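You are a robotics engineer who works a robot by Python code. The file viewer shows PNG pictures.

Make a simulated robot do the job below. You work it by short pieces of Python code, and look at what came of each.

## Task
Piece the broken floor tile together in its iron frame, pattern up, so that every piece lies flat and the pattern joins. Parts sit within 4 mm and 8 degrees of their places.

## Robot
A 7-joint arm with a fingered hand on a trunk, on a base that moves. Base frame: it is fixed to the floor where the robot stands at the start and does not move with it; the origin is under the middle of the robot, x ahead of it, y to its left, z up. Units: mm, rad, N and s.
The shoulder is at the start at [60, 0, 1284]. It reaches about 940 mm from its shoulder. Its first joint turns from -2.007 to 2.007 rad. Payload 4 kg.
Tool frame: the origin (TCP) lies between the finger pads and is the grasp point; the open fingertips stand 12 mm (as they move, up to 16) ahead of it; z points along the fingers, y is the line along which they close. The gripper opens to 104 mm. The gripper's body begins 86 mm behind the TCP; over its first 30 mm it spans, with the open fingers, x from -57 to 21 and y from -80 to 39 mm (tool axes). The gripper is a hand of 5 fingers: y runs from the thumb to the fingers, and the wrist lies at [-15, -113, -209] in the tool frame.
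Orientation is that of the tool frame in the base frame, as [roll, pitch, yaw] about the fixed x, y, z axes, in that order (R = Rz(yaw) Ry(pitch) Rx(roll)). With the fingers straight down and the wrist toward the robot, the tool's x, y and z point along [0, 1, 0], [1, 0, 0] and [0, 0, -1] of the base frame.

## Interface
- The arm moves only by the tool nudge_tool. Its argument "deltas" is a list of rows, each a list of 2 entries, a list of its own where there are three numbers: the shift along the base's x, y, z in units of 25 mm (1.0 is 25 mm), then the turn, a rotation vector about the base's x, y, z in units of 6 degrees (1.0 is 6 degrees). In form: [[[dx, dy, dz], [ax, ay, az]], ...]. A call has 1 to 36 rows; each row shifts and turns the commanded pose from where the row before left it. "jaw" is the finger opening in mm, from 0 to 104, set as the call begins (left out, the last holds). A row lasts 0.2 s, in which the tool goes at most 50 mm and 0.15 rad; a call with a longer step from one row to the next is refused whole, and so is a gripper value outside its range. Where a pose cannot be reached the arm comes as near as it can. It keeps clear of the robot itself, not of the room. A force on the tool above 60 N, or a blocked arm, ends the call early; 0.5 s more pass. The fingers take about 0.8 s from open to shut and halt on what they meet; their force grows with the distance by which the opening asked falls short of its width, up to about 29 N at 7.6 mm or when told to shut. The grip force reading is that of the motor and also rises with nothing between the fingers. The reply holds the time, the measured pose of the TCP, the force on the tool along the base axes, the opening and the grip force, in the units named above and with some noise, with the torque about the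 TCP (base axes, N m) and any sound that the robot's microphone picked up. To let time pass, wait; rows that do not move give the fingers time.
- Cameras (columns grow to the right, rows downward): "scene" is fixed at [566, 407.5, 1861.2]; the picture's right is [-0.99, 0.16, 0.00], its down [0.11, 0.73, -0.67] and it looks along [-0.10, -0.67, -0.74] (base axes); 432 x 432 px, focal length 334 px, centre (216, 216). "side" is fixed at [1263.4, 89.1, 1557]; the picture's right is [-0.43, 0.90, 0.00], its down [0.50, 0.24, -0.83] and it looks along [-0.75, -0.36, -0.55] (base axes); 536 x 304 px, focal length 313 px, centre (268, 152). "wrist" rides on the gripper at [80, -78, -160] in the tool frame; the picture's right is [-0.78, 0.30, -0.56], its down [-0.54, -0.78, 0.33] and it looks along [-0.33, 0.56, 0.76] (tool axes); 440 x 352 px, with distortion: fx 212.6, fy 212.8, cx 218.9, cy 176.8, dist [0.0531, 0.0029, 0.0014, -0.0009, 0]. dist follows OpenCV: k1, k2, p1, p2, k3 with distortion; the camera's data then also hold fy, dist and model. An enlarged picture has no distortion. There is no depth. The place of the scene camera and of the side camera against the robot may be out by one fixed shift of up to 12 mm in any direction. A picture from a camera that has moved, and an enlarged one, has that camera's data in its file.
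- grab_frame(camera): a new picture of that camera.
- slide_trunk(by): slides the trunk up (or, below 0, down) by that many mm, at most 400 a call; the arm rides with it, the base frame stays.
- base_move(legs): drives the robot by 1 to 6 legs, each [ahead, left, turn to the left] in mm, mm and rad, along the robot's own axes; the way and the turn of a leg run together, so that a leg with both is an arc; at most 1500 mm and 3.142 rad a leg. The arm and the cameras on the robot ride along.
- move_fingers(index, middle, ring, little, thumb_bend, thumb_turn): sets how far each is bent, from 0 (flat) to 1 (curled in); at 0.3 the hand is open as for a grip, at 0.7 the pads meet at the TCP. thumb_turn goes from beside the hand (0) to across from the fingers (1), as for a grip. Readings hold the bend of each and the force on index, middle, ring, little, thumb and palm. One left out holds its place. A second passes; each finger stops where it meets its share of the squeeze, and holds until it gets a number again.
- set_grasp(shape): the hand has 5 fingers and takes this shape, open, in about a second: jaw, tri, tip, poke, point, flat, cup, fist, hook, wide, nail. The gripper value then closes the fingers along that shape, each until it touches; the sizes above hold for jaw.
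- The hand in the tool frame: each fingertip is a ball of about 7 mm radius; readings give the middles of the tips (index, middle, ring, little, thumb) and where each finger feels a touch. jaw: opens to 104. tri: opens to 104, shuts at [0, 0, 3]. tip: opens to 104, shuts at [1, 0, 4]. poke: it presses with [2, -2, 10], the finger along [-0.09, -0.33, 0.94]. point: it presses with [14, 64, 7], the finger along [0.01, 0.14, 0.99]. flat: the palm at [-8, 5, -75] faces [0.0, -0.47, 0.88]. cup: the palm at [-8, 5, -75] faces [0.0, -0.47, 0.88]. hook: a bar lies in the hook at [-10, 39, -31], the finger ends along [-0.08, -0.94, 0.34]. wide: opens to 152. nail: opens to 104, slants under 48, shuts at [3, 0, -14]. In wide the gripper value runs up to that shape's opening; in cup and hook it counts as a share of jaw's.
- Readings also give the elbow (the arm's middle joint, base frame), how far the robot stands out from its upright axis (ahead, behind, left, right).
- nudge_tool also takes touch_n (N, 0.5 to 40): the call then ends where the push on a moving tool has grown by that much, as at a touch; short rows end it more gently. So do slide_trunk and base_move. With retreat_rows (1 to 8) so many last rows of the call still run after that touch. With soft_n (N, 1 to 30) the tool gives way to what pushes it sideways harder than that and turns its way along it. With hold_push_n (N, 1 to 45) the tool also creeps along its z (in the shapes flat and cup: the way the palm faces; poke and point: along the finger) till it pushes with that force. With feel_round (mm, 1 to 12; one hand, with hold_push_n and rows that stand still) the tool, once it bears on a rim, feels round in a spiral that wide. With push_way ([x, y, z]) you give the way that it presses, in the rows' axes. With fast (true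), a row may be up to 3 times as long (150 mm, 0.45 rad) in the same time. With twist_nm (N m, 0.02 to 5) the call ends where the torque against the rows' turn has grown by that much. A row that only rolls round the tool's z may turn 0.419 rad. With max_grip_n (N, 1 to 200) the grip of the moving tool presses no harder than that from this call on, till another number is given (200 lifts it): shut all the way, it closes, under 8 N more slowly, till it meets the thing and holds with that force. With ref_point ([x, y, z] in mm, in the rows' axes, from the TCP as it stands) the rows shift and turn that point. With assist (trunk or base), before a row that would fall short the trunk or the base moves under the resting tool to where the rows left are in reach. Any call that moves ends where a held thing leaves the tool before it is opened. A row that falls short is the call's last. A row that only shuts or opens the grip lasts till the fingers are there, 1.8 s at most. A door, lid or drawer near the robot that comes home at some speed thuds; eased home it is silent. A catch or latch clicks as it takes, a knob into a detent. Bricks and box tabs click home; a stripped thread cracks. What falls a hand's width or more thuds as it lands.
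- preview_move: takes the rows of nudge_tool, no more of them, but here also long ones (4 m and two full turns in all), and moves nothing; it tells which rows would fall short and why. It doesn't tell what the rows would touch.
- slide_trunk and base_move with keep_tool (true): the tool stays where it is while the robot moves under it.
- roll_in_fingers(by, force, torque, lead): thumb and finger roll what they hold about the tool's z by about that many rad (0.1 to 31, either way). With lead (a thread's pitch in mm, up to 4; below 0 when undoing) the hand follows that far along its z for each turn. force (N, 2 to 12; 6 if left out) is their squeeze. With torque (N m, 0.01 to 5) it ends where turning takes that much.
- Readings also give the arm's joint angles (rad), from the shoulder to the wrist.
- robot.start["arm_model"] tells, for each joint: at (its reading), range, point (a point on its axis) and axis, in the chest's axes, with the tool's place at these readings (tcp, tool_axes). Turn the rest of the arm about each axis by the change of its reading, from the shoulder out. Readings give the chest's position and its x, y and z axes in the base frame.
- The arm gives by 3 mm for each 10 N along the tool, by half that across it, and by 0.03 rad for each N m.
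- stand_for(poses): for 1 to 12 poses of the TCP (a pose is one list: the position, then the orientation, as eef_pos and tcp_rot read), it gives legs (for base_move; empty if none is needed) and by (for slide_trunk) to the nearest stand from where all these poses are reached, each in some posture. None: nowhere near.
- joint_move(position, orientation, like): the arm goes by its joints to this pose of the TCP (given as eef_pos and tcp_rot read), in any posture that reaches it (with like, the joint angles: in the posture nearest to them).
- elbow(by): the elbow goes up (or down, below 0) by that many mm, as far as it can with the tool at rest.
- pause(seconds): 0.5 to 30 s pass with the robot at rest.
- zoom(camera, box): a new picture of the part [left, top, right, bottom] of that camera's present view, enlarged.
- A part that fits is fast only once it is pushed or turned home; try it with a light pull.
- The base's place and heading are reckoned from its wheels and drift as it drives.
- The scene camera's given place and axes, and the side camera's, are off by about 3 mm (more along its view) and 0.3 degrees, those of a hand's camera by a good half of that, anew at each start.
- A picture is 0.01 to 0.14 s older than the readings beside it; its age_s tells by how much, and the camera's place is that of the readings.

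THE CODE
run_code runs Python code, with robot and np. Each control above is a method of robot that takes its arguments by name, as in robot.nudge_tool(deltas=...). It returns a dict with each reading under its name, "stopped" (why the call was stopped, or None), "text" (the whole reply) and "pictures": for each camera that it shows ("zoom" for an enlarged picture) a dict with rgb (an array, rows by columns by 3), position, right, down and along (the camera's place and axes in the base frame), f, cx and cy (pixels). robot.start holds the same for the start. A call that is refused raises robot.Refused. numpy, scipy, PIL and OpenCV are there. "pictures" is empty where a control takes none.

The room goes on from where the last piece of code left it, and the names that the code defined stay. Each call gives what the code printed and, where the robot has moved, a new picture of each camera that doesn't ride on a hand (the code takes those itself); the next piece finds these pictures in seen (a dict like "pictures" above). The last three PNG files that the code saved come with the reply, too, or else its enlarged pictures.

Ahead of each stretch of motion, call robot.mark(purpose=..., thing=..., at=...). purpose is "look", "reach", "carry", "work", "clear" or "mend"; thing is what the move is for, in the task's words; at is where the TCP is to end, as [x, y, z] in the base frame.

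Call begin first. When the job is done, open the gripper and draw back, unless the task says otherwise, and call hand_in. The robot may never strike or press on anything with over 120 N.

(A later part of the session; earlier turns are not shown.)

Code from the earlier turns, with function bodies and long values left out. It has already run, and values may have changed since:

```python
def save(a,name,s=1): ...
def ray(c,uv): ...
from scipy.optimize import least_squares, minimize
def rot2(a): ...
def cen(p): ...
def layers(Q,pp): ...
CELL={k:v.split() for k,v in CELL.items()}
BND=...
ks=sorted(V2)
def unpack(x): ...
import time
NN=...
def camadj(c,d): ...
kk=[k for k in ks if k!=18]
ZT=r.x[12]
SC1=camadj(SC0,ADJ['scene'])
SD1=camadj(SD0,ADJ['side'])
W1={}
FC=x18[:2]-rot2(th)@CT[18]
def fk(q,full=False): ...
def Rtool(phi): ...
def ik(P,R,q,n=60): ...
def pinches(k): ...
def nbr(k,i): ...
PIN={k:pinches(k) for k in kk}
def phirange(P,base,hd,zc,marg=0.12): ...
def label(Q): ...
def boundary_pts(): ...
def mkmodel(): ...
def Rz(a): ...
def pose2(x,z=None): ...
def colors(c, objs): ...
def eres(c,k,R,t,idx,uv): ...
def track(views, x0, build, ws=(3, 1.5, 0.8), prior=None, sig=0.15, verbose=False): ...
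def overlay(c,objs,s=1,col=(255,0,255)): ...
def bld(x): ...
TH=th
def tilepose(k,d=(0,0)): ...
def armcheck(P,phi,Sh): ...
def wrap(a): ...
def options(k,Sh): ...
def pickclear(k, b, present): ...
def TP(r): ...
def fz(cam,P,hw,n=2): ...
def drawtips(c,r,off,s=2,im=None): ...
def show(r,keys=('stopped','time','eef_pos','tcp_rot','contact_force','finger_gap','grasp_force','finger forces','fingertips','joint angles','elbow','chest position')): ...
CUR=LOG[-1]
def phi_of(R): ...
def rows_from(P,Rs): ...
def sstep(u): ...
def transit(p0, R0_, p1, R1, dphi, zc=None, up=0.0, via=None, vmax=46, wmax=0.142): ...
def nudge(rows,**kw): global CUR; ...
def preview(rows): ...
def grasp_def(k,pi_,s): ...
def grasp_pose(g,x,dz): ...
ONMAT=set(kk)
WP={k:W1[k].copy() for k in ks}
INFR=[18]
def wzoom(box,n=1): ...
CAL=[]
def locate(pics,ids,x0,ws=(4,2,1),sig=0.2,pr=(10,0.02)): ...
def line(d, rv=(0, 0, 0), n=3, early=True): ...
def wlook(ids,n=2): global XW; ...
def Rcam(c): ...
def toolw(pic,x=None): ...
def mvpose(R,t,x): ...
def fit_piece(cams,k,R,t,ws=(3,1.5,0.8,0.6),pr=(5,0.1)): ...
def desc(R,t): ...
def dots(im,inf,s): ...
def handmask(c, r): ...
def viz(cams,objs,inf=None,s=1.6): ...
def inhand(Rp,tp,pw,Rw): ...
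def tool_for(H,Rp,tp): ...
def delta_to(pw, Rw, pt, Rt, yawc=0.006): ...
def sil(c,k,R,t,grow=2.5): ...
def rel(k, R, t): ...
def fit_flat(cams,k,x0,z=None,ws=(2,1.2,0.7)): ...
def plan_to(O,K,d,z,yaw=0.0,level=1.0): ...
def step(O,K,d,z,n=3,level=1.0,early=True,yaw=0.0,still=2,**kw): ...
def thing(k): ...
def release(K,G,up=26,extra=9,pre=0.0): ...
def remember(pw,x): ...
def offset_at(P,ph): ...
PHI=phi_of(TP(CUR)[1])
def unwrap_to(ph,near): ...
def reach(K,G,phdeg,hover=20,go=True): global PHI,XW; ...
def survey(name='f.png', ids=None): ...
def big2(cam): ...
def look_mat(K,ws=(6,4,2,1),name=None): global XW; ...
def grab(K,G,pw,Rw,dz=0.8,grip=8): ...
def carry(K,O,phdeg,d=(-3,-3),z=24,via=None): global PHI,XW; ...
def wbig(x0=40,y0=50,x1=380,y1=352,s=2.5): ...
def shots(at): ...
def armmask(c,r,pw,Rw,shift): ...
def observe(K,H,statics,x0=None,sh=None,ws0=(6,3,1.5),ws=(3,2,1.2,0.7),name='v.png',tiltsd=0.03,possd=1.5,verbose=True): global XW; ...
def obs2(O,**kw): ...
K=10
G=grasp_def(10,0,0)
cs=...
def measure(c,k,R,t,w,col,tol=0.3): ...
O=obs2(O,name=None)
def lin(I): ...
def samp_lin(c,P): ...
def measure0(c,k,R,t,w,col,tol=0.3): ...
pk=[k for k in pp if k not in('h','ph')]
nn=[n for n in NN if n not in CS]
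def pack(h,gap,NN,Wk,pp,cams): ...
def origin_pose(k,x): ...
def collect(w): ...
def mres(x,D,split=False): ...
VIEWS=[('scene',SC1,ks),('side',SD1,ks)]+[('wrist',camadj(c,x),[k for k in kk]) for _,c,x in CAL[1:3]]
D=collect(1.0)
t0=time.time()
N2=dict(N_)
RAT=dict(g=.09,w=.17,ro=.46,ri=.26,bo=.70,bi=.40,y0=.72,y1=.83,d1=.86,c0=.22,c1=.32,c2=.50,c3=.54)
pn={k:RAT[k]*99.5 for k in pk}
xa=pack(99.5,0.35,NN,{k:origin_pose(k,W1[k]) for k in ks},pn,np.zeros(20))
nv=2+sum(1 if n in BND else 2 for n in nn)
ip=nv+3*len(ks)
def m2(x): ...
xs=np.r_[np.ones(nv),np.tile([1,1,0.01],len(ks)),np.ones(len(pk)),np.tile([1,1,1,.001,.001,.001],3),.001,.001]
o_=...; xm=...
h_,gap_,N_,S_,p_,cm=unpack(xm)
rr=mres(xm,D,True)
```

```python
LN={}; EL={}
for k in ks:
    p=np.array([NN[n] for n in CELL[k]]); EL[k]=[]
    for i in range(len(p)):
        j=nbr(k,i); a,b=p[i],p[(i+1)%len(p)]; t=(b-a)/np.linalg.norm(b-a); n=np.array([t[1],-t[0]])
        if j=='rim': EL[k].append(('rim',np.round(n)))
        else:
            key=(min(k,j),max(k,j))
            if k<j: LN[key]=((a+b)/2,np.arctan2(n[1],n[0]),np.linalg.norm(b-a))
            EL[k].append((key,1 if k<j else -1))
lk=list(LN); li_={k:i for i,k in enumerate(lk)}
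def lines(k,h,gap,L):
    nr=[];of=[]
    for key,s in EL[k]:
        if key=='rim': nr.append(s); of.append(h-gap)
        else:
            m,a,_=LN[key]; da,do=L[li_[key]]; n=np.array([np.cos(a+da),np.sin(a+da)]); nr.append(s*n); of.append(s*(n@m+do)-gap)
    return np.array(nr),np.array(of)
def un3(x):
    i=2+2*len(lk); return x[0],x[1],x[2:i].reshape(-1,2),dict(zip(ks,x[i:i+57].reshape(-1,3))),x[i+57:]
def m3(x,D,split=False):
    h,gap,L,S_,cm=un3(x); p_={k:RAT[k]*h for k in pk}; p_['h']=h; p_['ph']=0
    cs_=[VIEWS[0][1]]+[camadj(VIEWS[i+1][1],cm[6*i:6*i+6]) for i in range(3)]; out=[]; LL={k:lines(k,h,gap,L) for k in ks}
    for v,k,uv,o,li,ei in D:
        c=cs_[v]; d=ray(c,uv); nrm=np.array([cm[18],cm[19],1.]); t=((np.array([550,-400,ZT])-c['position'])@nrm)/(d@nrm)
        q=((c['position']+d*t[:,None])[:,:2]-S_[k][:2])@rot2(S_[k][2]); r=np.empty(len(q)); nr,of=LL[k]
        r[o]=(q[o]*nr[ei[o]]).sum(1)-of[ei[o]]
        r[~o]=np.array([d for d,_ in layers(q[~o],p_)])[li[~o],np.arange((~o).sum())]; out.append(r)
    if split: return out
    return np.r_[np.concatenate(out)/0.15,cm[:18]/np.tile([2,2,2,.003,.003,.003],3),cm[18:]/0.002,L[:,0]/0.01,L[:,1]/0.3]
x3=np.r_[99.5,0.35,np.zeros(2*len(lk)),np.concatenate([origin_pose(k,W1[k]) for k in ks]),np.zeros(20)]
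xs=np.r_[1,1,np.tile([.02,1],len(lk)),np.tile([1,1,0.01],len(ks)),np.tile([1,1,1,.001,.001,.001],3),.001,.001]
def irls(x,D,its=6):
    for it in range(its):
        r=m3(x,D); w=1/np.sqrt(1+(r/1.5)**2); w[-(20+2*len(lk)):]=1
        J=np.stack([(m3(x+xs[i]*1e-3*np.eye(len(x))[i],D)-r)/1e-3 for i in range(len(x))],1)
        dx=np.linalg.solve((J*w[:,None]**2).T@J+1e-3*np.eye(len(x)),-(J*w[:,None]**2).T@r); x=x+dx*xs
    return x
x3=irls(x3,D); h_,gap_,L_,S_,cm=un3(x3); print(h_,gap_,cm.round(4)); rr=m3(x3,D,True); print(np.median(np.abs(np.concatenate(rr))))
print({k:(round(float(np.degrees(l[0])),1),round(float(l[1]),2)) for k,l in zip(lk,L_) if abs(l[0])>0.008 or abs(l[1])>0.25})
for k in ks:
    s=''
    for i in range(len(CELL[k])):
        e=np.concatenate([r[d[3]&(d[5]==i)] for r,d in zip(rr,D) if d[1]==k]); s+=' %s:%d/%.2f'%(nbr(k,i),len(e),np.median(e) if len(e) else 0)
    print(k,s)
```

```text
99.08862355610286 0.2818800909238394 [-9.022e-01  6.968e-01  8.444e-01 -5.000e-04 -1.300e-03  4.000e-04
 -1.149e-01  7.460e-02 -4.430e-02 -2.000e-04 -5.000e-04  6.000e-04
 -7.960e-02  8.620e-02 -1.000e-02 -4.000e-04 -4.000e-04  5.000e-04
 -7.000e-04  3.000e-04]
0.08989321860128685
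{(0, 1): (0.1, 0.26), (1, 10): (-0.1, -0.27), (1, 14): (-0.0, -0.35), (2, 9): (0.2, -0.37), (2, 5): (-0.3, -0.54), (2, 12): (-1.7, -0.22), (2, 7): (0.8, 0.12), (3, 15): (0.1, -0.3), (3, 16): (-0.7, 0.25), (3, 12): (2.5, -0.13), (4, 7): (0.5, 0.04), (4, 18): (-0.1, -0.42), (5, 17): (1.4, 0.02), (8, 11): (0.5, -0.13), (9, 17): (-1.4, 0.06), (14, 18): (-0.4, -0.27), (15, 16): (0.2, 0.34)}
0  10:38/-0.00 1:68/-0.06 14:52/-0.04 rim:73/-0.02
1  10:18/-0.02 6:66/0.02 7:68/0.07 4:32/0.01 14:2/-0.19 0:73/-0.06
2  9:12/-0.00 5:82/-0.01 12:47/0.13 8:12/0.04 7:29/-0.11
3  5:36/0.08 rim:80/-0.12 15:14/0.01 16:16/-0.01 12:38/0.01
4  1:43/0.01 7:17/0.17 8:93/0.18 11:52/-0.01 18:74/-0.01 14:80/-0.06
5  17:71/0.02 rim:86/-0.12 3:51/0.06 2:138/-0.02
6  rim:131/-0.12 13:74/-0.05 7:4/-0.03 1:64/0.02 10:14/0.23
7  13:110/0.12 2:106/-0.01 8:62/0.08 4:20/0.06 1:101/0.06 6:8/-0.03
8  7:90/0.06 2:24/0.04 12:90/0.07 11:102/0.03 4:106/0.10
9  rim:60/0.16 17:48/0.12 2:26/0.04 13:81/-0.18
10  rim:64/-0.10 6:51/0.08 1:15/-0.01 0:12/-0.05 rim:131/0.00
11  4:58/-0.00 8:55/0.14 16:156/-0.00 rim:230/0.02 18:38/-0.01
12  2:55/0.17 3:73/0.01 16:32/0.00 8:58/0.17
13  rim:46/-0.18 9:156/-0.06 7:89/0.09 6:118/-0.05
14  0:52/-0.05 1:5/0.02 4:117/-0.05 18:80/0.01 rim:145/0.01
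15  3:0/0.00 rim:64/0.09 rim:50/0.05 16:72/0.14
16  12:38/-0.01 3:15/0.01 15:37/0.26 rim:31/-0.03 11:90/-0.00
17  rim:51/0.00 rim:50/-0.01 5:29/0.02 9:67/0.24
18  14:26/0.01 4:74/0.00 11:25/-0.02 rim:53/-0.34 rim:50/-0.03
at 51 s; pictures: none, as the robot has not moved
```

```python
pp={k:RAT[k]*h_ for k in pk}; pp['h']=h_; pp['ph']=0; gap=gap_
def poly_from(nr,of): return np.array([np.linalg.solve(np.array([nr[i-1],nr[i]]),[of[i-1],of[i]]) for i in range(len(nr))])
POLY={k:poly_from(*lines(k,h_,gap_,L_)) for k in ks}; CT={k:cen(POLY[k]) for k in ks}
BP=boundary_pts(); MOD=mkmodel(); NB={}
for k in ks:
    P,n,a,b=MOD[k]; p=POLY[k]; t=np.roll(p,-1,0)-p; t/=np.linalg.norm(t,axis=1)[:,None]; nr=np.stack([t[:,1],-t[:,0]],1)
    ei=(n[:,:2]@nr.T).argmax(1); ids=np.array([-1 if nbr(k,i)=='rim' else nbr(k,i) for i in range(len(p))]); NB[k]=np.where(b<0,ids[ei],-2)
W2={k:np.r_[S_[k][:2]+rot2(S_[k][2])@CT[k],S_[k][2]] for k in ks}
for k in ks:
    if k in ONMAT: WP[k]=W2[k].copy()
print(max(np.abs(W2[k]-W1[k])[:2].max() for k in ks), np.degrees(wrap(W2[18][2])),np.degrees(TH))
W1=W2; FCold=FC.copy(); FC=W2[18][:2]-rot2(TH)@CT[18]; print(rot2(-TH)@(FC-FCold))
PIN_old=PIN; PIN={k:pinches(k) for k in kk}
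for k in kk: print(k,[(nbr(k,b[1]),nbr(k,b[2]),round(np.degrees(b[3])),round(b[7])) for b in PIN[k][:2]],[(nbr(k,b[1]),nbr(k,b[2]))==(nbr(k,c[1]),nbr(k,c[2])) for b,c in zip(PIN[k][:2],PIN_old[k][:2])])
for k in INFR:
    x,inf=fit_flat(cs,k,WP[k],ws=(1.5,0.8,0.8)); WP[k]=x; print(k,rel(k,*pose2(x)),inf['n'],'%.2f'%inf['med'])
O=obs2(O,sh=O['sh']); O=obs2(O,sh=O['sh'])
```

```text
0.5719567952659759 3.2139558832592137 3.2342246212987242
[0.07881243 0.39396884]
0 [(10, 14, 179, 3), (1, 'rim', 259, 11)] [True, True]
1 [(7, 0, 264, 17), (10, 4, 152, 13)] [True, True]
2 [(9, 12, 173, 0), (5, 7, 264, 13)] [True, True]
3 [('rim', 12, 280, 10), (5, 15, 176, 8)] [False, False]
4 [(8, 14, 271, 14), (1, 11, 160, 21)] [True, False]
5 [(17, 3, 182, 1), ('rim', 2, 260, 10)] [True, True]
6 [(13, 10, 275, 9), ('rim', 1, 191, 11)] [True, True]
7 [(2, 1, 279, 3), (13, 8, 184, 8)] [True, True]
8 [(7, 11, 176, 1), (12, 4, 265, 8)] [True, True]
9 [('rim', 2, 176, 4), (17, 13, 275, 5)] [True, True]
10 [(6, 'rim', 268, 2), ('rim', 0, 184, 8)] [True, True]
11 [(16, 18, 261, 5), (8, 'rim', 178, 3)] [True, True]
12 [(2, 16, 176, 3), (3, 8, 281, 8)] [True, True]
13 [('rim', 7, 186, 6), (9, 6, 277, 7)] [True, True]
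14 [(0, 18, 177, 5), (4, 'rim', 277, 8)] [True, True]
15 [('rim', 16, 274, 4), (3, 'rim', 174, 6)] [True, True]
16 [(12, 'rim', 179, 1), (15, 11, 269, 9)] [True, True]
17 [('rim', 5, 181, 1), ('rim', 9, 275, 5)] [True, True]
18 d(0.01, -0.14) z 0.00 yaw -0.03 tilt [0. 0.] [453, 235] 0.06
14 d(-0.36, 0.54) z 0.00 yaw -0.37 tilt [0. 0.] [242, 243] 0.05
0 d(-0.07, -0.70) z 0.00 yaw -0.58 tilt [0. 0.] [218, 218] 0.05
 cam [5.16, -3.3517, 5.6825, -0.0054, 0.0063, 0.0058] n [122, 0, 183] 710 med 0.05 sd [0.13 0.08 0.16] [0.27 0.18 0.18]
 in hand [-0.28 -1.36  2.44] turned [ 0.6 -0.8  0.2]
 ==> d(-0.75, -1.38) z 8.63 yaw -1.70 tilt [ 0.7 -0.6]
 cam [5.0252, -3.3914, 5.5962, -0.0054, 0.0056, 0.0061] n [120, 0, 183] 709 med 0.05 sd [0.13 0.07 0.16] [0.27 0.18 0.17]
 in hand [-0.18 -1.45  2.14] turned [0.2 0.  0.1]
 ==> d(-0.64, -1.35) z 8.78 yaw -1.77 tilt [ 0.6 -0.8]
at 51 s; pictures: v.png
```

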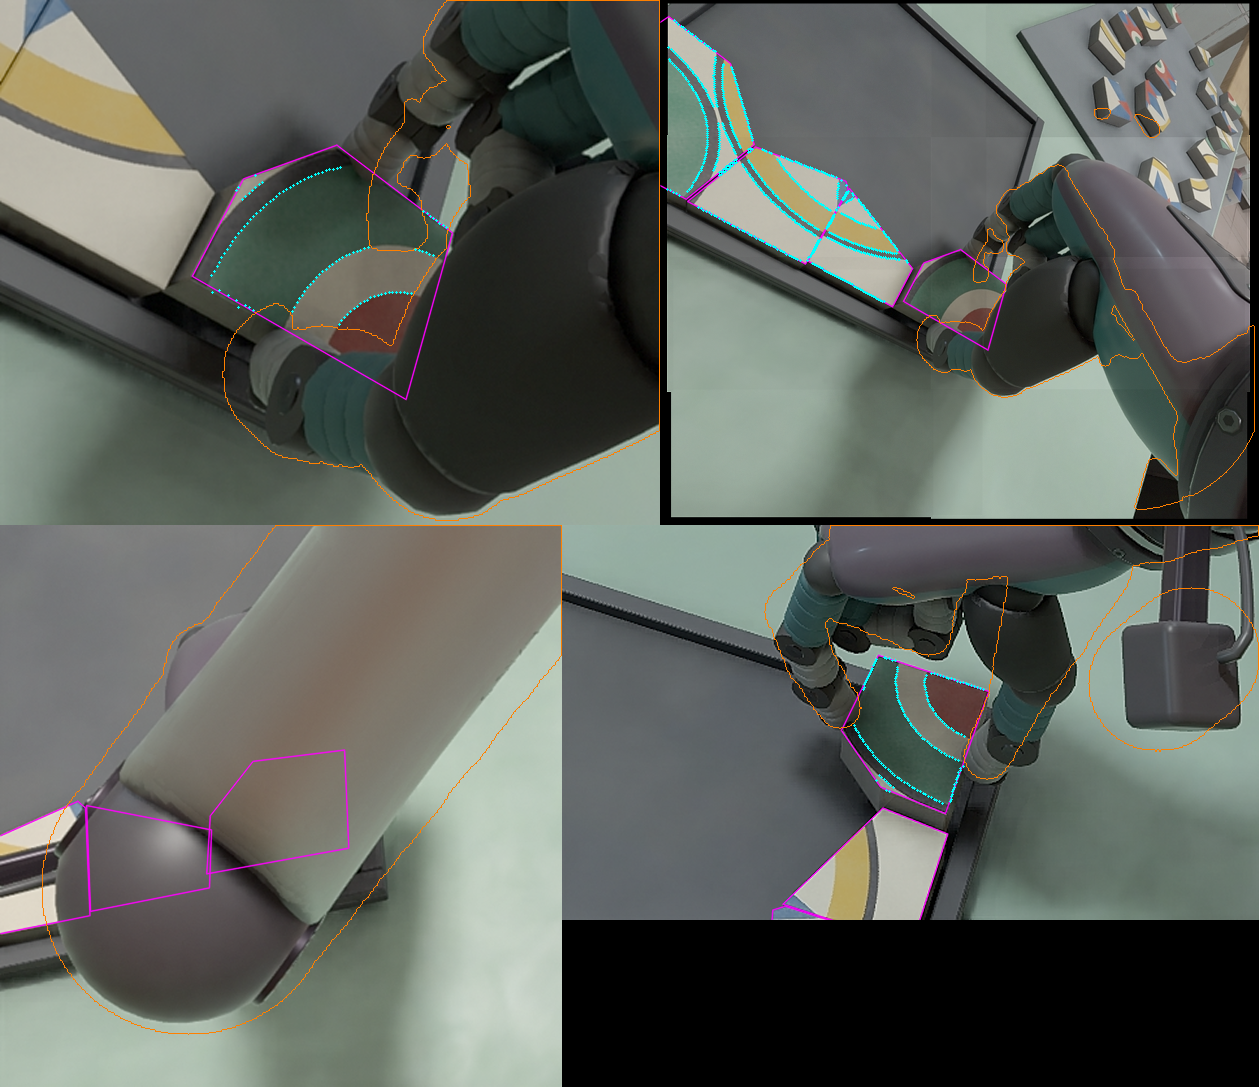

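```python
def grasp_by(k,finger,thumb):
    for i,b in enumerate(PIN[k]):
        n=(nbr(k,b[1]),nbr(k,b[2]))
        if n==(finger,thumb): return grasp_def(k,i,0)
        if n==(thumb,finger): return grasp_def(k,i,1)
r=step(O,K,(0.1,0.2),1.0,n=4,touch_n=3); O=obs2(O)
```

```text
cmd [ 0.68  1.63 -7.75] [-0.81 -0.65  1.77] read [ 0.4  1.5 -7. ] F [0.28, 0.19, -0.07] ff [6.5, 0.0, 0.0, 0.1, 7.2, 0.0] gap 35.3
 cam [5.3491, -2.9179, 3.0942, -0.0033, 0.0062, 0.0065] n [135, 0, 189] 735 med 0.05 sd [0.12 0.07 0.15] [0.29 0.17 0.17]
 in hand [-0.38 -1.41  2.27] turned [-0.2 -0.8 -0.6]
 ==> d(-0.19, -0.86) z 0.75 yaw 0.92 tilt [0.6 0.7]
at 52 s; pictures: scene, side, v.png
```

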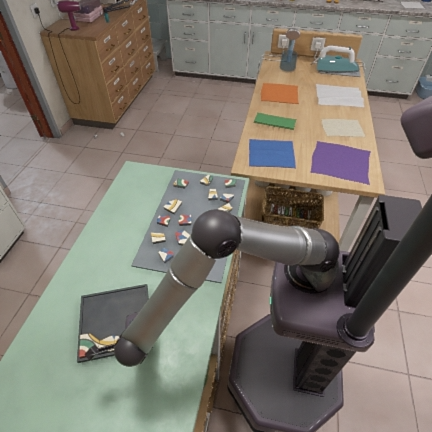

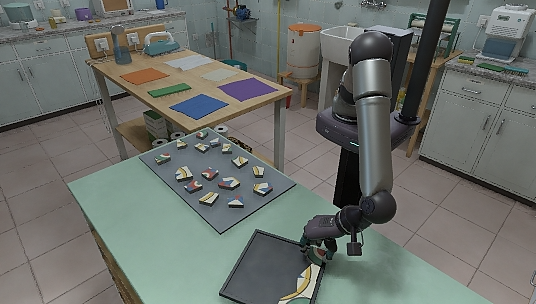

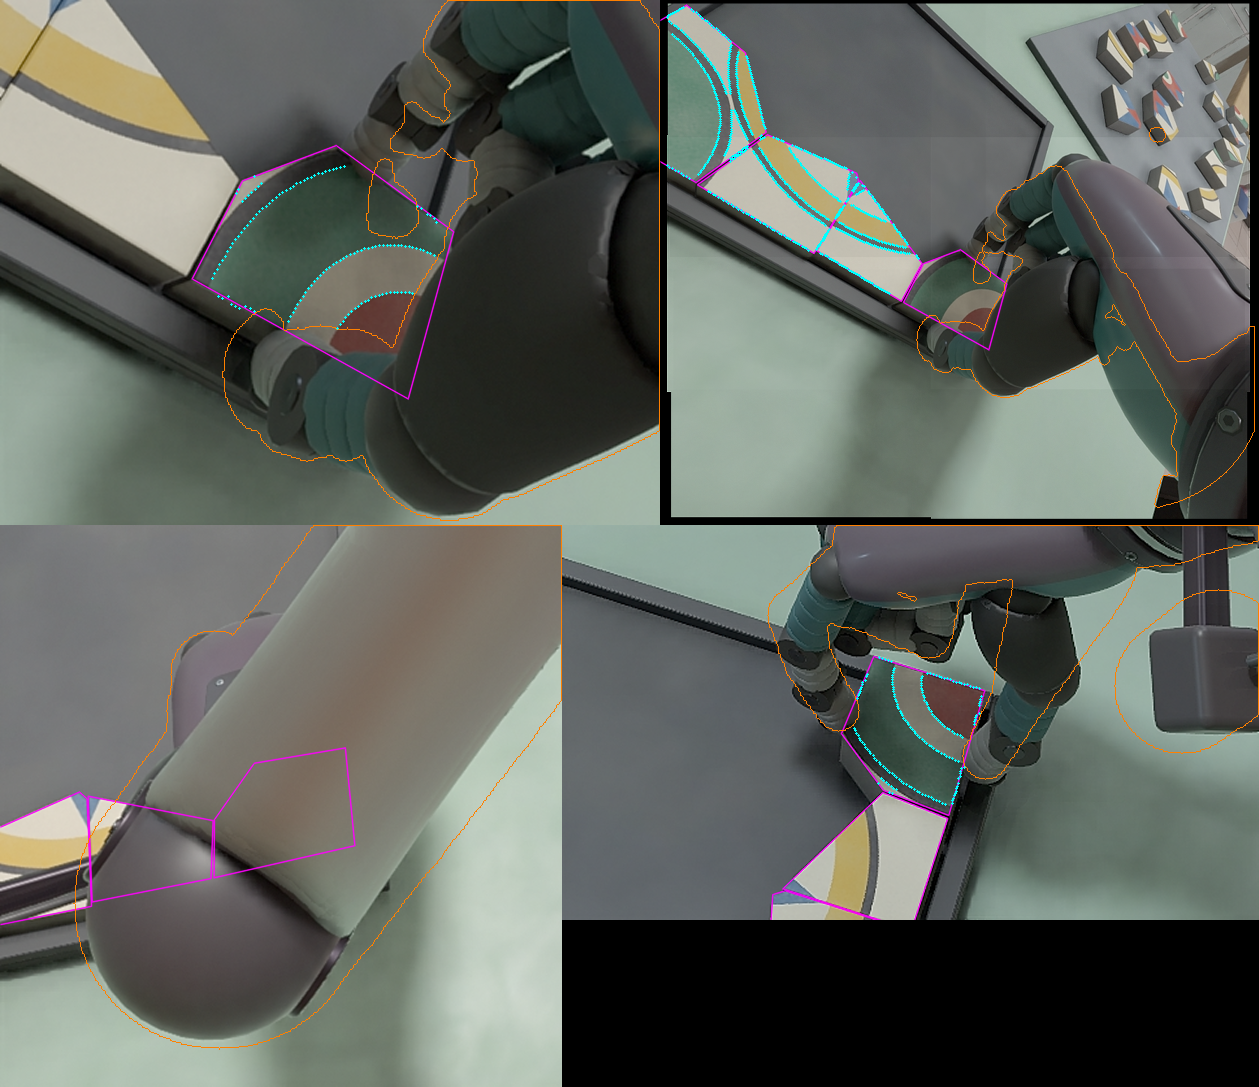

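```python
r=step(O,K,(0.1,0.3),0.7,n=1,level=0,yaw=np.radians(0.2),still=1); O=obs2(O,name=None)
release(K,G,pre=0.4)
K=4; G=grasp_by(4,8,14)
if reach(K,G,23,hover=21):
    pw,Rw,wb=look_mat(K,name='w1.png'); P,ph=grasp_pose(G,WP[K],2.2); print(P-pw,np.degrees(wrap(ph-phi_of(Rw))))
    cs=survey()
```

```text
cmd [ 0.21  1.17 -0.05] [ 0.    0.   -0.72] read [-0.3  0.8 -1. ] F [-0.3, -0.3, -0.2] ff [6.5, 0.1, 0.0, 0.0, 7.0, 0.0] gap 35.3
 cam [5.5151, -2.872, 2.9796, -0.002, 0.0049, 0.0081] n [135, 0, 191] 733 med 0.04 sd [0.12 0.08 0.15] [0.28 0.17 0.18]
 in hand [-0.38 -1.5   2.25] turned [-0.1  0.3 -0.4]
 ==> d(-0.34, 0.82) z 0.80 yaw 0.63 tilt [0.4 0.6]
reach 4 [ 559.3 -384.5  894.6] phi 23 17 rows every row is in reach
 joints [1.288, 1.077, 0.949, 1.744, -0.312, 0.539, -1.223] elbow [184.6, -373.7, 1310.6] tips [0.4, 38.3, 3.6] [0.2, -39.7, 2.8] gap 63.2
 cam [6.9776, -3.6855, 4.3696, -0.0024, 0.0005, 0.0078] {1: 275, 2: 208, 3: 99, 4: 332, 8: 32} med 0.07 sd [0.15 0.18 0.16]
[  0.50072512  -0.47687161 -18.07712658] 0.21811682568707605
  piece 18 d( 0.01,-0.14) yaw -0.03 | free fit z  0.02 tilt [-0.3 -0.1] n [453, 235] med 0.06
  piece 14 d(-0.36, 0.54) yaw -0.37 | free fit z -0.09 tilt [0.  0.1] n [242, 243] med 0.05
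  piece  0 d(-0.08,-0.70) yaw -0.58 | free fit z -0.10 tilt [-0.1 -0.2] n [205, 205] med 0.05
  piece 10 d(-1.02, 0.41) yaw  0.39 | free fit z -0.05 tilt [ 0.1 -0.6] n [224, 230] med 0.06
at 60 s; pictures: scene, side, w1.png, f.png
```

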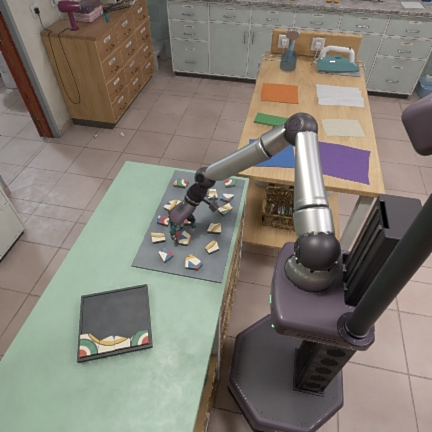

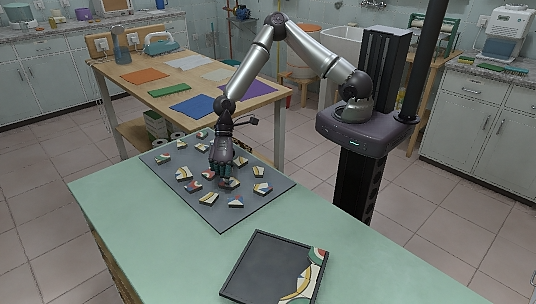

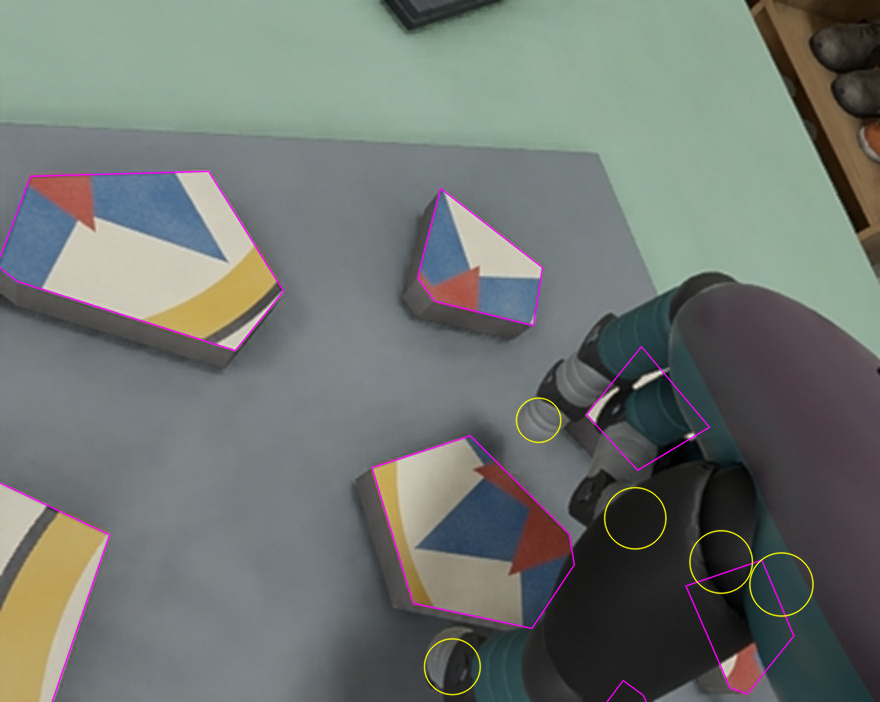

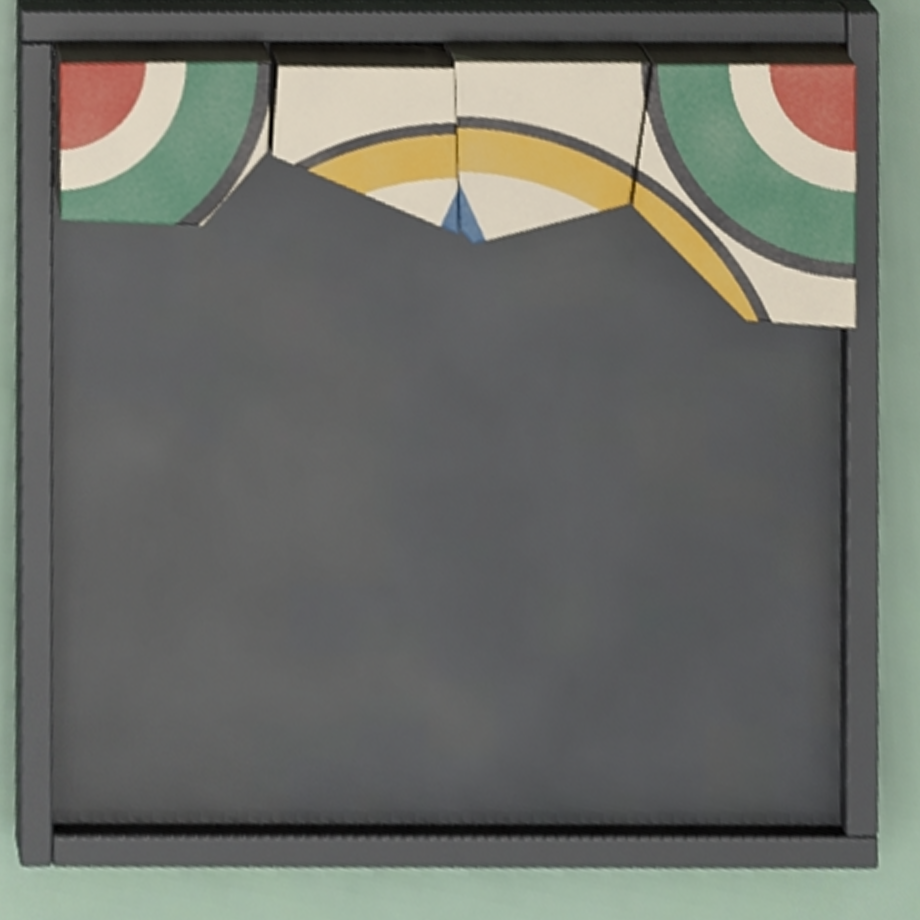

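```python
ZOFF=4.2
O=grab(K,G,pw,Rw,dz=2.4)
if O and O['ok'] and carry(K,O,-86,d=(-2,-2.5)):
    O=observe(K,O['H'],INFR,ws0=(6,4,3,1.5),ws=(4,3,2,1.2,0.7))
```

```text
cam [8.1214, -3.7393, 4.0836, -0.0006, 0.001, 0.0071] {1: 277, 2: 210, 3: 88, 4: 288} med 0.07 sd [0.13 0.2  0.15]
 left over (tool axes) [ 0.47 -0.66  0.26] [ 0.02  0.02 -0.16]
 gap 44.2 of 48.9 [7.6, 0.0, 0.0, 0.1, 7.6, 0.0] [-0.2, 28.8, 3.9] [0.4, -30.6, 2.3] [0.1, 0.1, 0.15]
 piece moved [-0.27  0.37  0.15] [ 0.   0.  -0.1] [266, 287, 216] med 0.09 in hand [ 0.89 -0.04  2.26]
carry 4 [831.7 -61.3 899.2] phi -85 18 rows every row is in reach
 joints [-1.056, 1.464, -1.267, 1.033, 0.675, 1.185, 1.379] elbow [480.3, 152.9, 1184.0] gap 43.1 [7.4, 0.0, 0.1, 0.1, 7.4, 0.0]
 cam [3.9826, -2.6989, 3.7572, -0.0007, 0.0011, 0.0061] n [275, 0, 316] 966 med 0.07 sd [0.09 0.06 0.15] [0.19 0.13 0.1 ]
 in hand [ 1.49 -0.04  3.37] turned [-0.   0.5 -0.5]
 ==> d(-0.60, -1.90) z 21.99 yaw 0.69 tilt [-0.1  0. ]
at 68 s; pictures: scene, side, v.png
```

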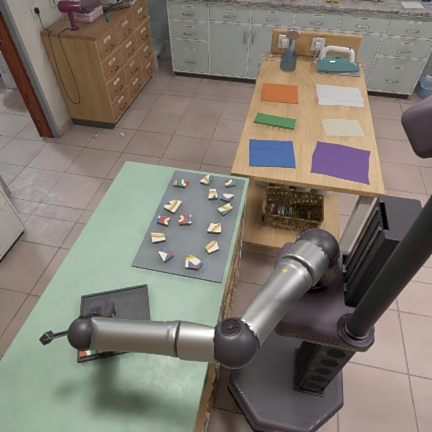

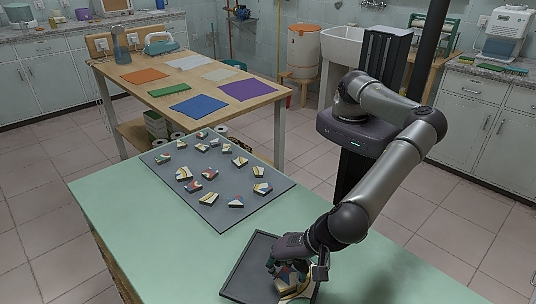

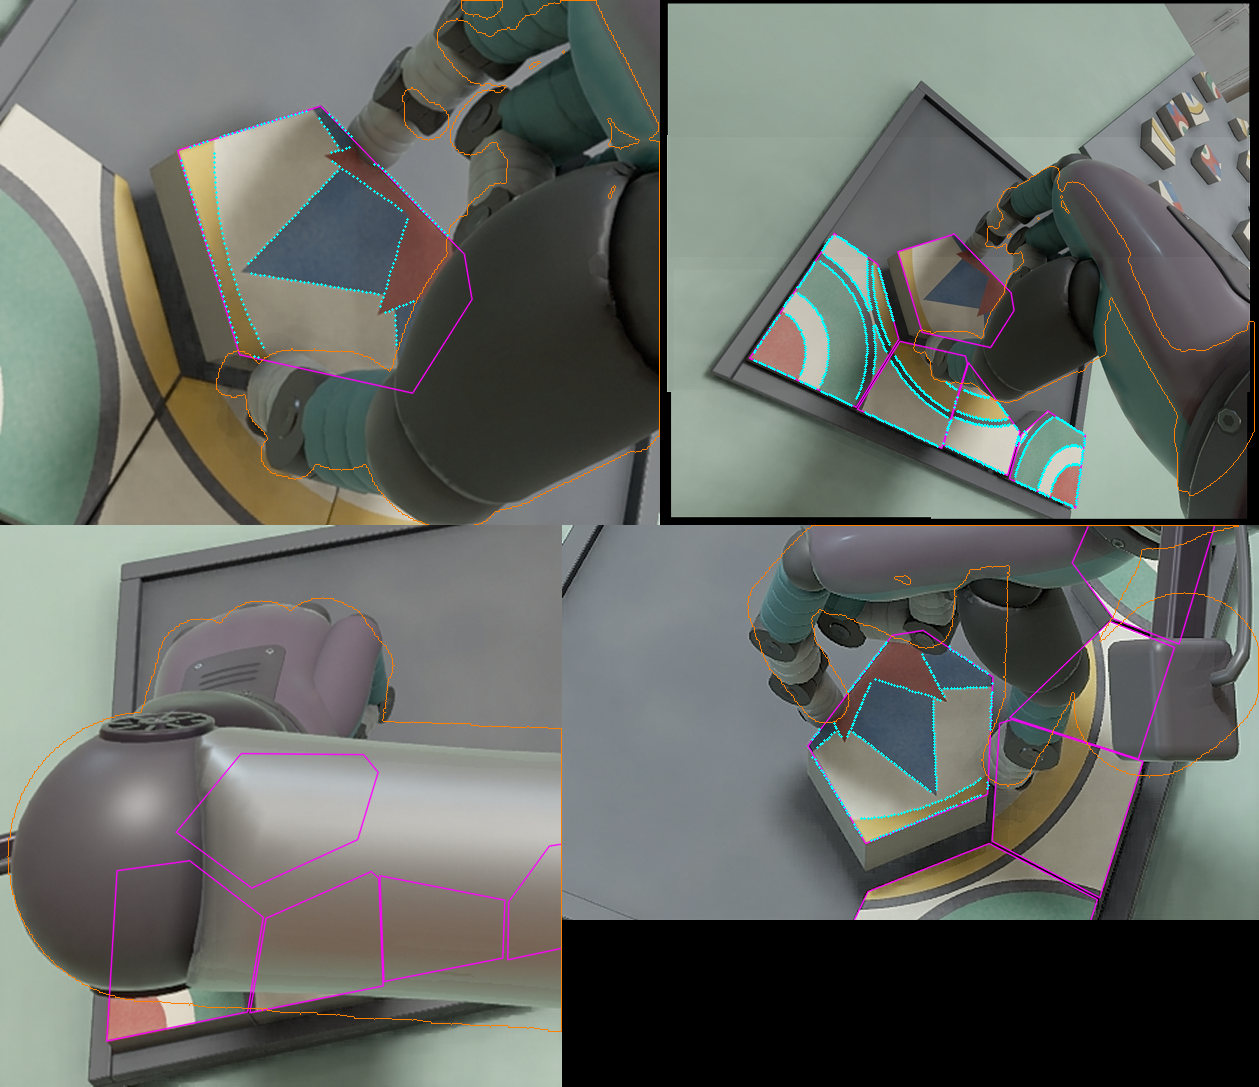

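```python
r=step(O,K,(-1.0,-1.6),11.6,n=3,still=1); O=obs2(O,name=None)
r=step(O,K,(0.2,0.3),10.6,n=2,touch_n=3); O=obs2(O)
```

```text
cmd [ -0.42   0.29 -10.39] [ 0.04  0.07 -0.69] read [-1.1  0.  -9.6] F [0.1, 0.9, 0.2] ff [7.4, 0.1, 0.0, 0.0, 7.3, 0.0] gap 43.1
 cam [4.0045, -2.4435, 3.9846, 0.0023, 0.0018, 0.0068] n [271, 0, 313] 909 med 0.06 sd [0.09 0.06 0.16] [0.19 0.14 0.1 ]
 in hand [ 1.49 -0.03  3.43] turned [-0.  0. -0.]
 ==> d(-1.47, -1.71) z 12.49 yaw -0.16 tilt [0.1 0.1]
 cmd [ 1.56  2.08 -1.89] [ 0.06 -0.08  0.16] read [ 4.2  0.6 -3.4] F [-0.01, -0.44, -1.21] ff [7.4, 0.0, 0.0, 0.1, 7.4, 0.1] gap 43.1
 cam [3.7966, -3.7648, 3.4108, 0.0003, 0.0004, 0.0072] n [268, 0, 314] 881 med 0.07 sd [0.09 0.06 0.16] [0.18 0.14 0.1 ]
 in hand [ 1.5  -0.06  3.3 ] turned [-0. -0.  0.]
 ==> d(0.35, -0.70) z 9.62 yaw -0.18 tilt [ 0. -0.]
at 70 s; pictures: scene, side, v.png
```

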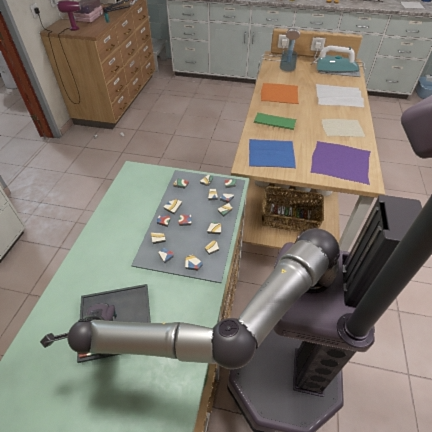

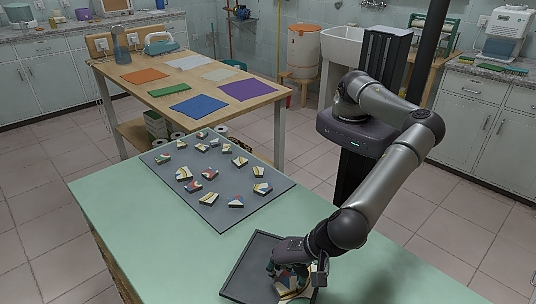

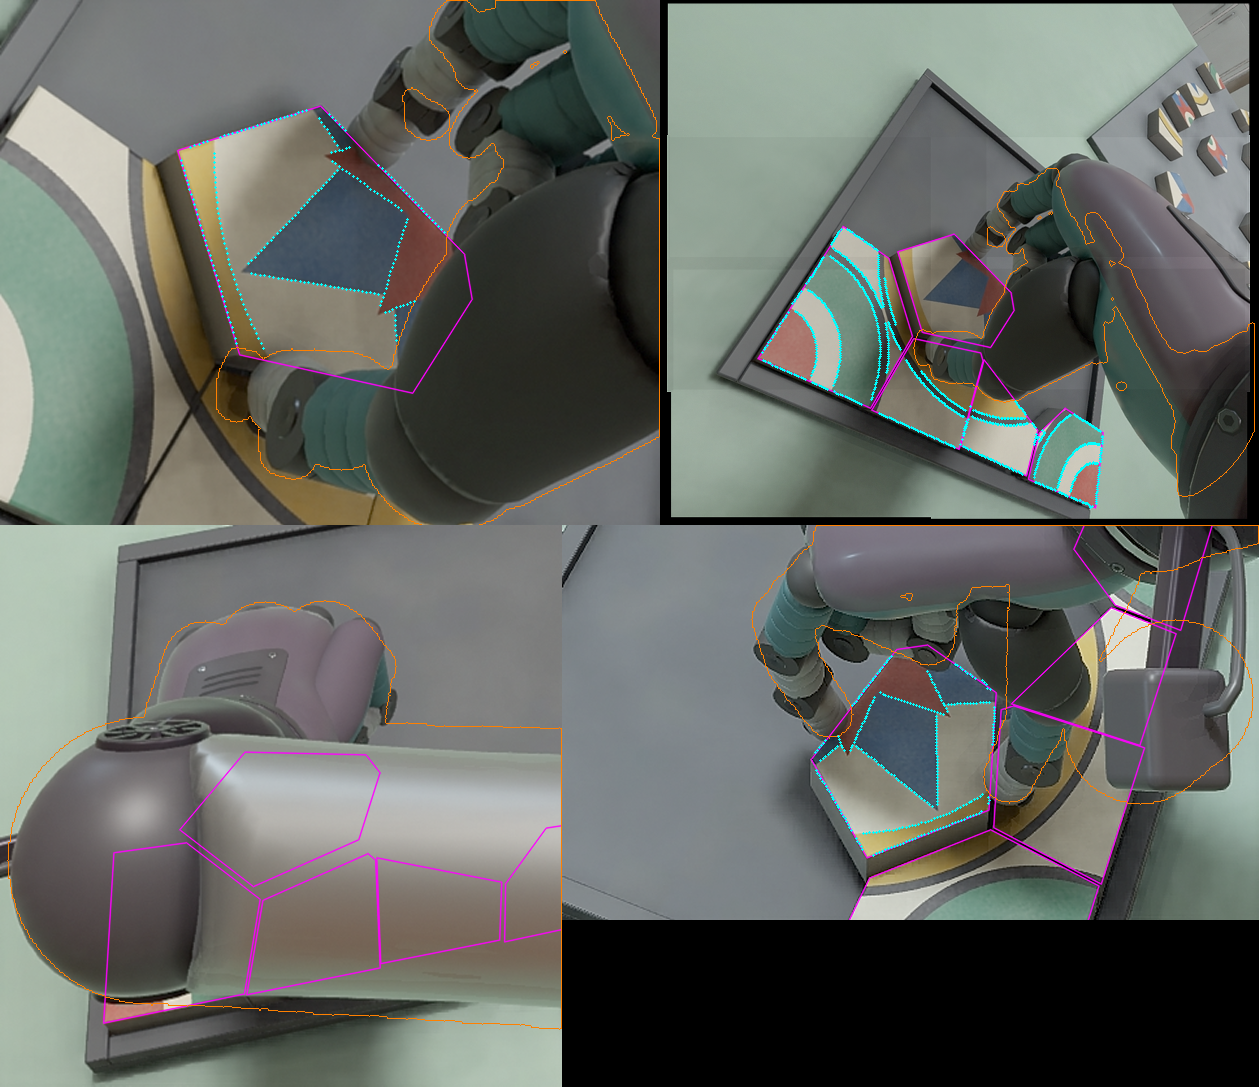

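```python
r=step(O,K,(0.3,0.7),10.0,n=1,level=0); O=obs2(O,name=None); save(np.zeros((8,8,3)),'n.png')
```

```text
cmd [-0.12  1.39  0.38] [0.   0.   0.18] read [-3.   2.1  2.2] F [-0.06, -0.29, -0.85] ff [8.0, 0.0, 0.0, 0.0, 7.2, 0.0] gap 43.1
 cam [3.3327, -3.3669, 3.5497, 0.0016, 0.0007, 0.0084] n [267, 0, 315] 877 med 0.07 sd [0.09 0.05 0.15] [0.18 0.14 0.1 ]
 in hand [1.48 0.06 3.39] turned [-0.1 -0.5  0.3]
 ==> d(-0.20, 0.82) z 10.01 yaw -0.04 tilt [ 0.2 -0.1]
at 71 s; pictures: scene, side, n.png
```

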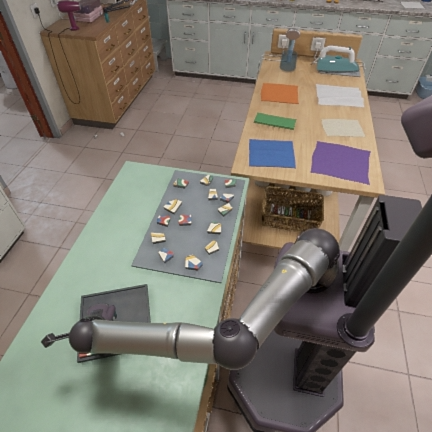

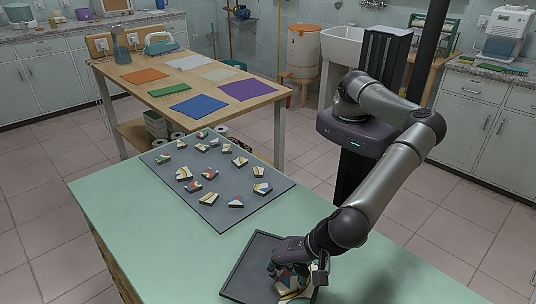

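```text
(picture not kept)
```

```python
r=release(K,G,pre=0.3); print(r['text'].split('\n')[-1], r.get('sound'))
K=11; G=grasp_by(11,16,18)
if reach(K,G,49,hover=21):
    pw,Rw,wb=look_mat(K,name='w1.png'); P,ph=grasp_pose(G,WP[K],2.2); print(P-pw,np.degrees(wrap(ph-phi_of(Rw))))
cs=survey()
```

```text
chest axes: [[0.9313, -0.3644, -0.0016], [0.3643, 0.9313, -0.0021], [0.0023, 0.0014, 1.0]] None
reach 11 [ 582.1 -559.2  894.9] phi 48 20 rows every row is in reach
 joints [0.866, 1.316, 0.456, 0.681, 0.168, 1.407, -1.944] elbow [322.2, -386.4, 1231.8] tips [0.3, 46.0, 3.2] [-0.5, -47.1, 3.4] gap 78.0
 cam [9.1112, -2.9623, 2.6648, -0.0042, -0.0007, 0.0071] {5: 253, 7: 277, 8: 225, 11: 400} med 0.09 sd [0.19 0.19 0.16]
[ -0.24589327  -2.59153593 -22.38518211] -0.3471878542872934
  piece 18 d(-0.00,-0.15) yaw -0.04 | free fit z -0.05 tilt [-0.1  0. ] n [452, 235] med 0.07
  piece 14 d(-0.35, 0.58) yaw -0.27 | free fit z -0.07 tilt [-0.1  0.5] n [241, 241] med 0.06
  piece  0 d(-0.09,-0.70) yaw -0.57 | free fit z -0.10 tilt [-0.1 -0.2] n [205, 205] med 0.05
  piece 10 d(-1.02, 0.42) yaw  0.39 | free fit z -0.05 tilt [ 0.1 -0.6] n [224, 230] med 0.07
  piece  4 d( 0.02,-0.60) yaw -0.06 | free fit z -0.08 tilt [-0.1  0.1] n [364, 364] med 0.06
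at 79 s; pictures: scene, side, w1.png, f.png
```

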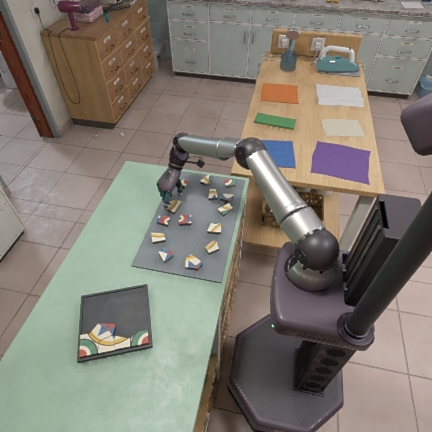

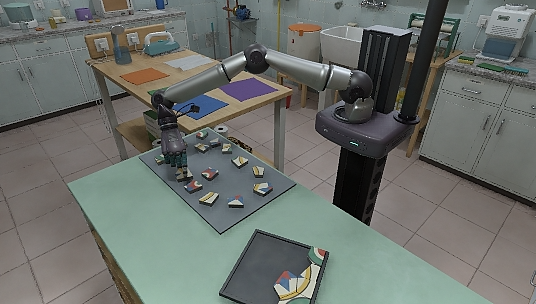

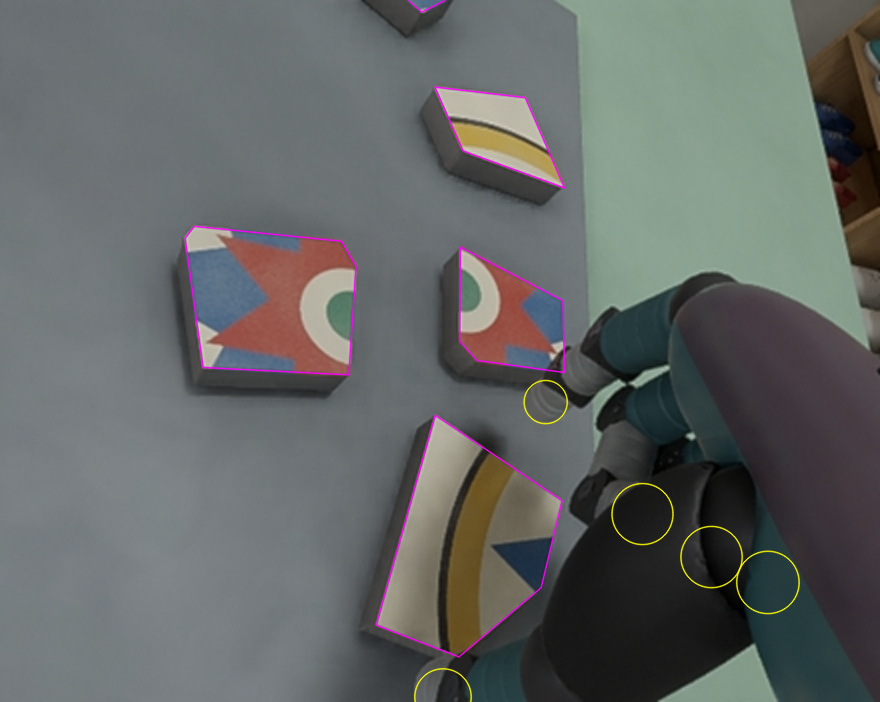

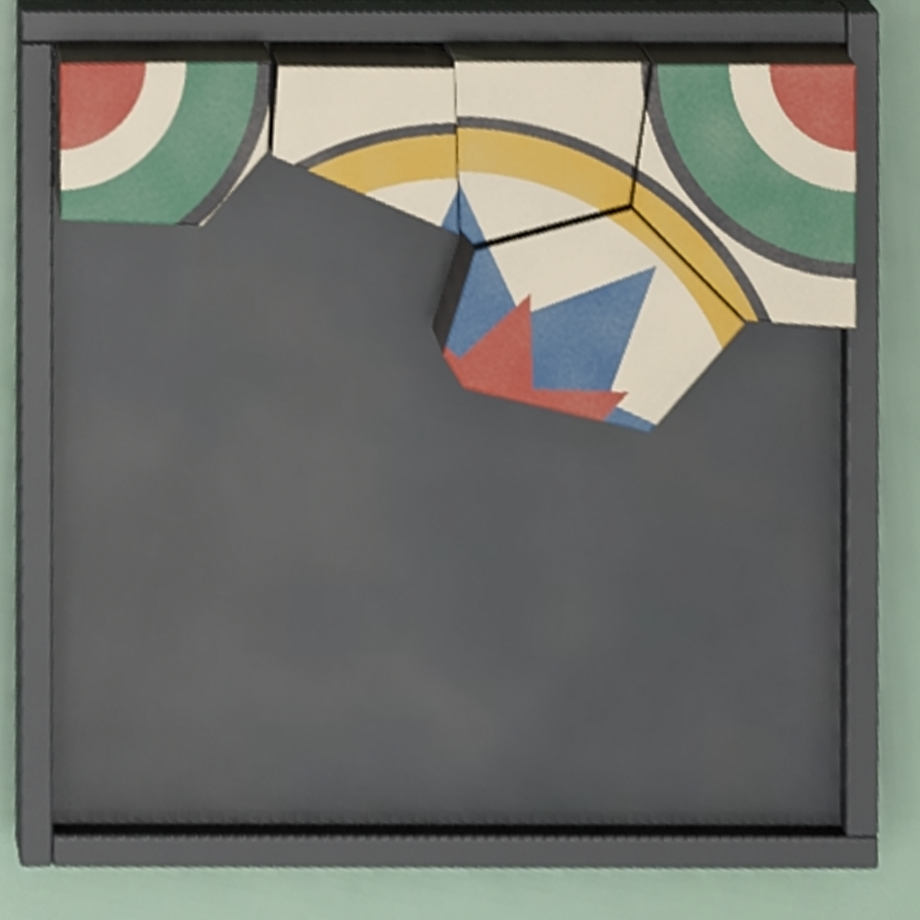

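```python
def precheck(K,G,phdeg):
    P,ph=grasp_pose(G,tilepose(K),3); ph=unwrap_to(ph,np.radians(phdeg)); off,_=offset_at(P,ph); p0,R0_=TP(CUR)
    rows=transit(p0,R0_,P-off,Rtool(ph),ph-unwrap_to(phi_of(R0_),PHI),zc=p0[2]+35,up=1); pv=preview(rows); print('precheck',len(rows),pv.split('\nfingertips')[0]); return pv.startswith('every row')
if precheck(K,G,-95):
    O=grab(K,G,pw,Rw,dz=2.0,grip=10)
    if O and O['ok'] and carry(K,O,-95,d=(0,-3)):
        O=observe(K,O['H'],INFR,ws0=(6,4,3,1.5),ws=(4,3,2,1.2,0.7))
```

```text
precheck 23 every row is in reach
 cam [8.8687, -3.0451, 3.9435, -0.0047, -0.0005, 0.0069] {5: 249, 7: 279, 8: 231, 11: 333} med 0.08 sd [0.16 0.16 0.15]
 left over (tool axes) [ 0.32 -0.25  0.68] [ 0.17 -0.2   0.18]
 gap 59.7 of 63.8 [8.9, 0.0, 0.0, 0.0, 9.0, 0.0] [0.1, 36.7, 3.5] [0.2, -38.2, 2.8] [-0.15, 0.1, 0.01]
 piece moved [-0.19  0.3   0.16] [-0.   0.1 -0.2] [327, 309, 174] med 0.07 in hand [0.65 2.77 2.48]
carry 11 [880.6 -91.9 900.1] phi -96 23 rows every row is in reach
 joints [-0.78, 1.518, -1.223, 0.593, 0.604, 1.431, 1.623] elbow [535.5, 70.0, 1159.8] gap 59.4 [8.9, 0.0, 0.1, 0.0, 8.9, 0.0]
code45:19: RuntimeWarning: invalid value encountered in divide
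  l0,l1=Lw[:,:4].mean(1),Lw[:,-4:].mean(1); base=l0[:,None]+(l1-l0)[:,None]*np.linspace(0,1,2*e+1); D=1-Lw/base
code45:20: RuntimeWarning: invalid value encountered in divide
  A=I[r,win[:,:4]].mean(1); ca=col[a[i2]]; cs_=(A*ca).sum(1)/np.linalg.norm(A,axis=1)/np.linalg.norm(ca,axis=1); s=l0/ca.sum(1)
code45:21: RuntimeWarning: invalid value encountered in divide
  good=(D[:,e]>0.1)&(abs(l1/l0-1)<0.15)&(cs_>0.985)&(s>0.5)&(s<1.45)&(j>e)&(j<len(ds)-e-2)
 cam [4.853, -2.3738, 2.8292, -0.0013, 0.0024, 0.0076] n [322, 0, 251] 972 med 0.06 sd [0.19 0.11 0.34] [0.23 0.2  0.13]
 in hand [0.91 3.11 3.24] turned [ 0.6 -0.8  0.6]
 ==> d(-0.17, -3.31) z 22.00 yaw -0.65 tilt [ 1.1 -0.6]
at 87 s; pictures: scene, side, v.png
```

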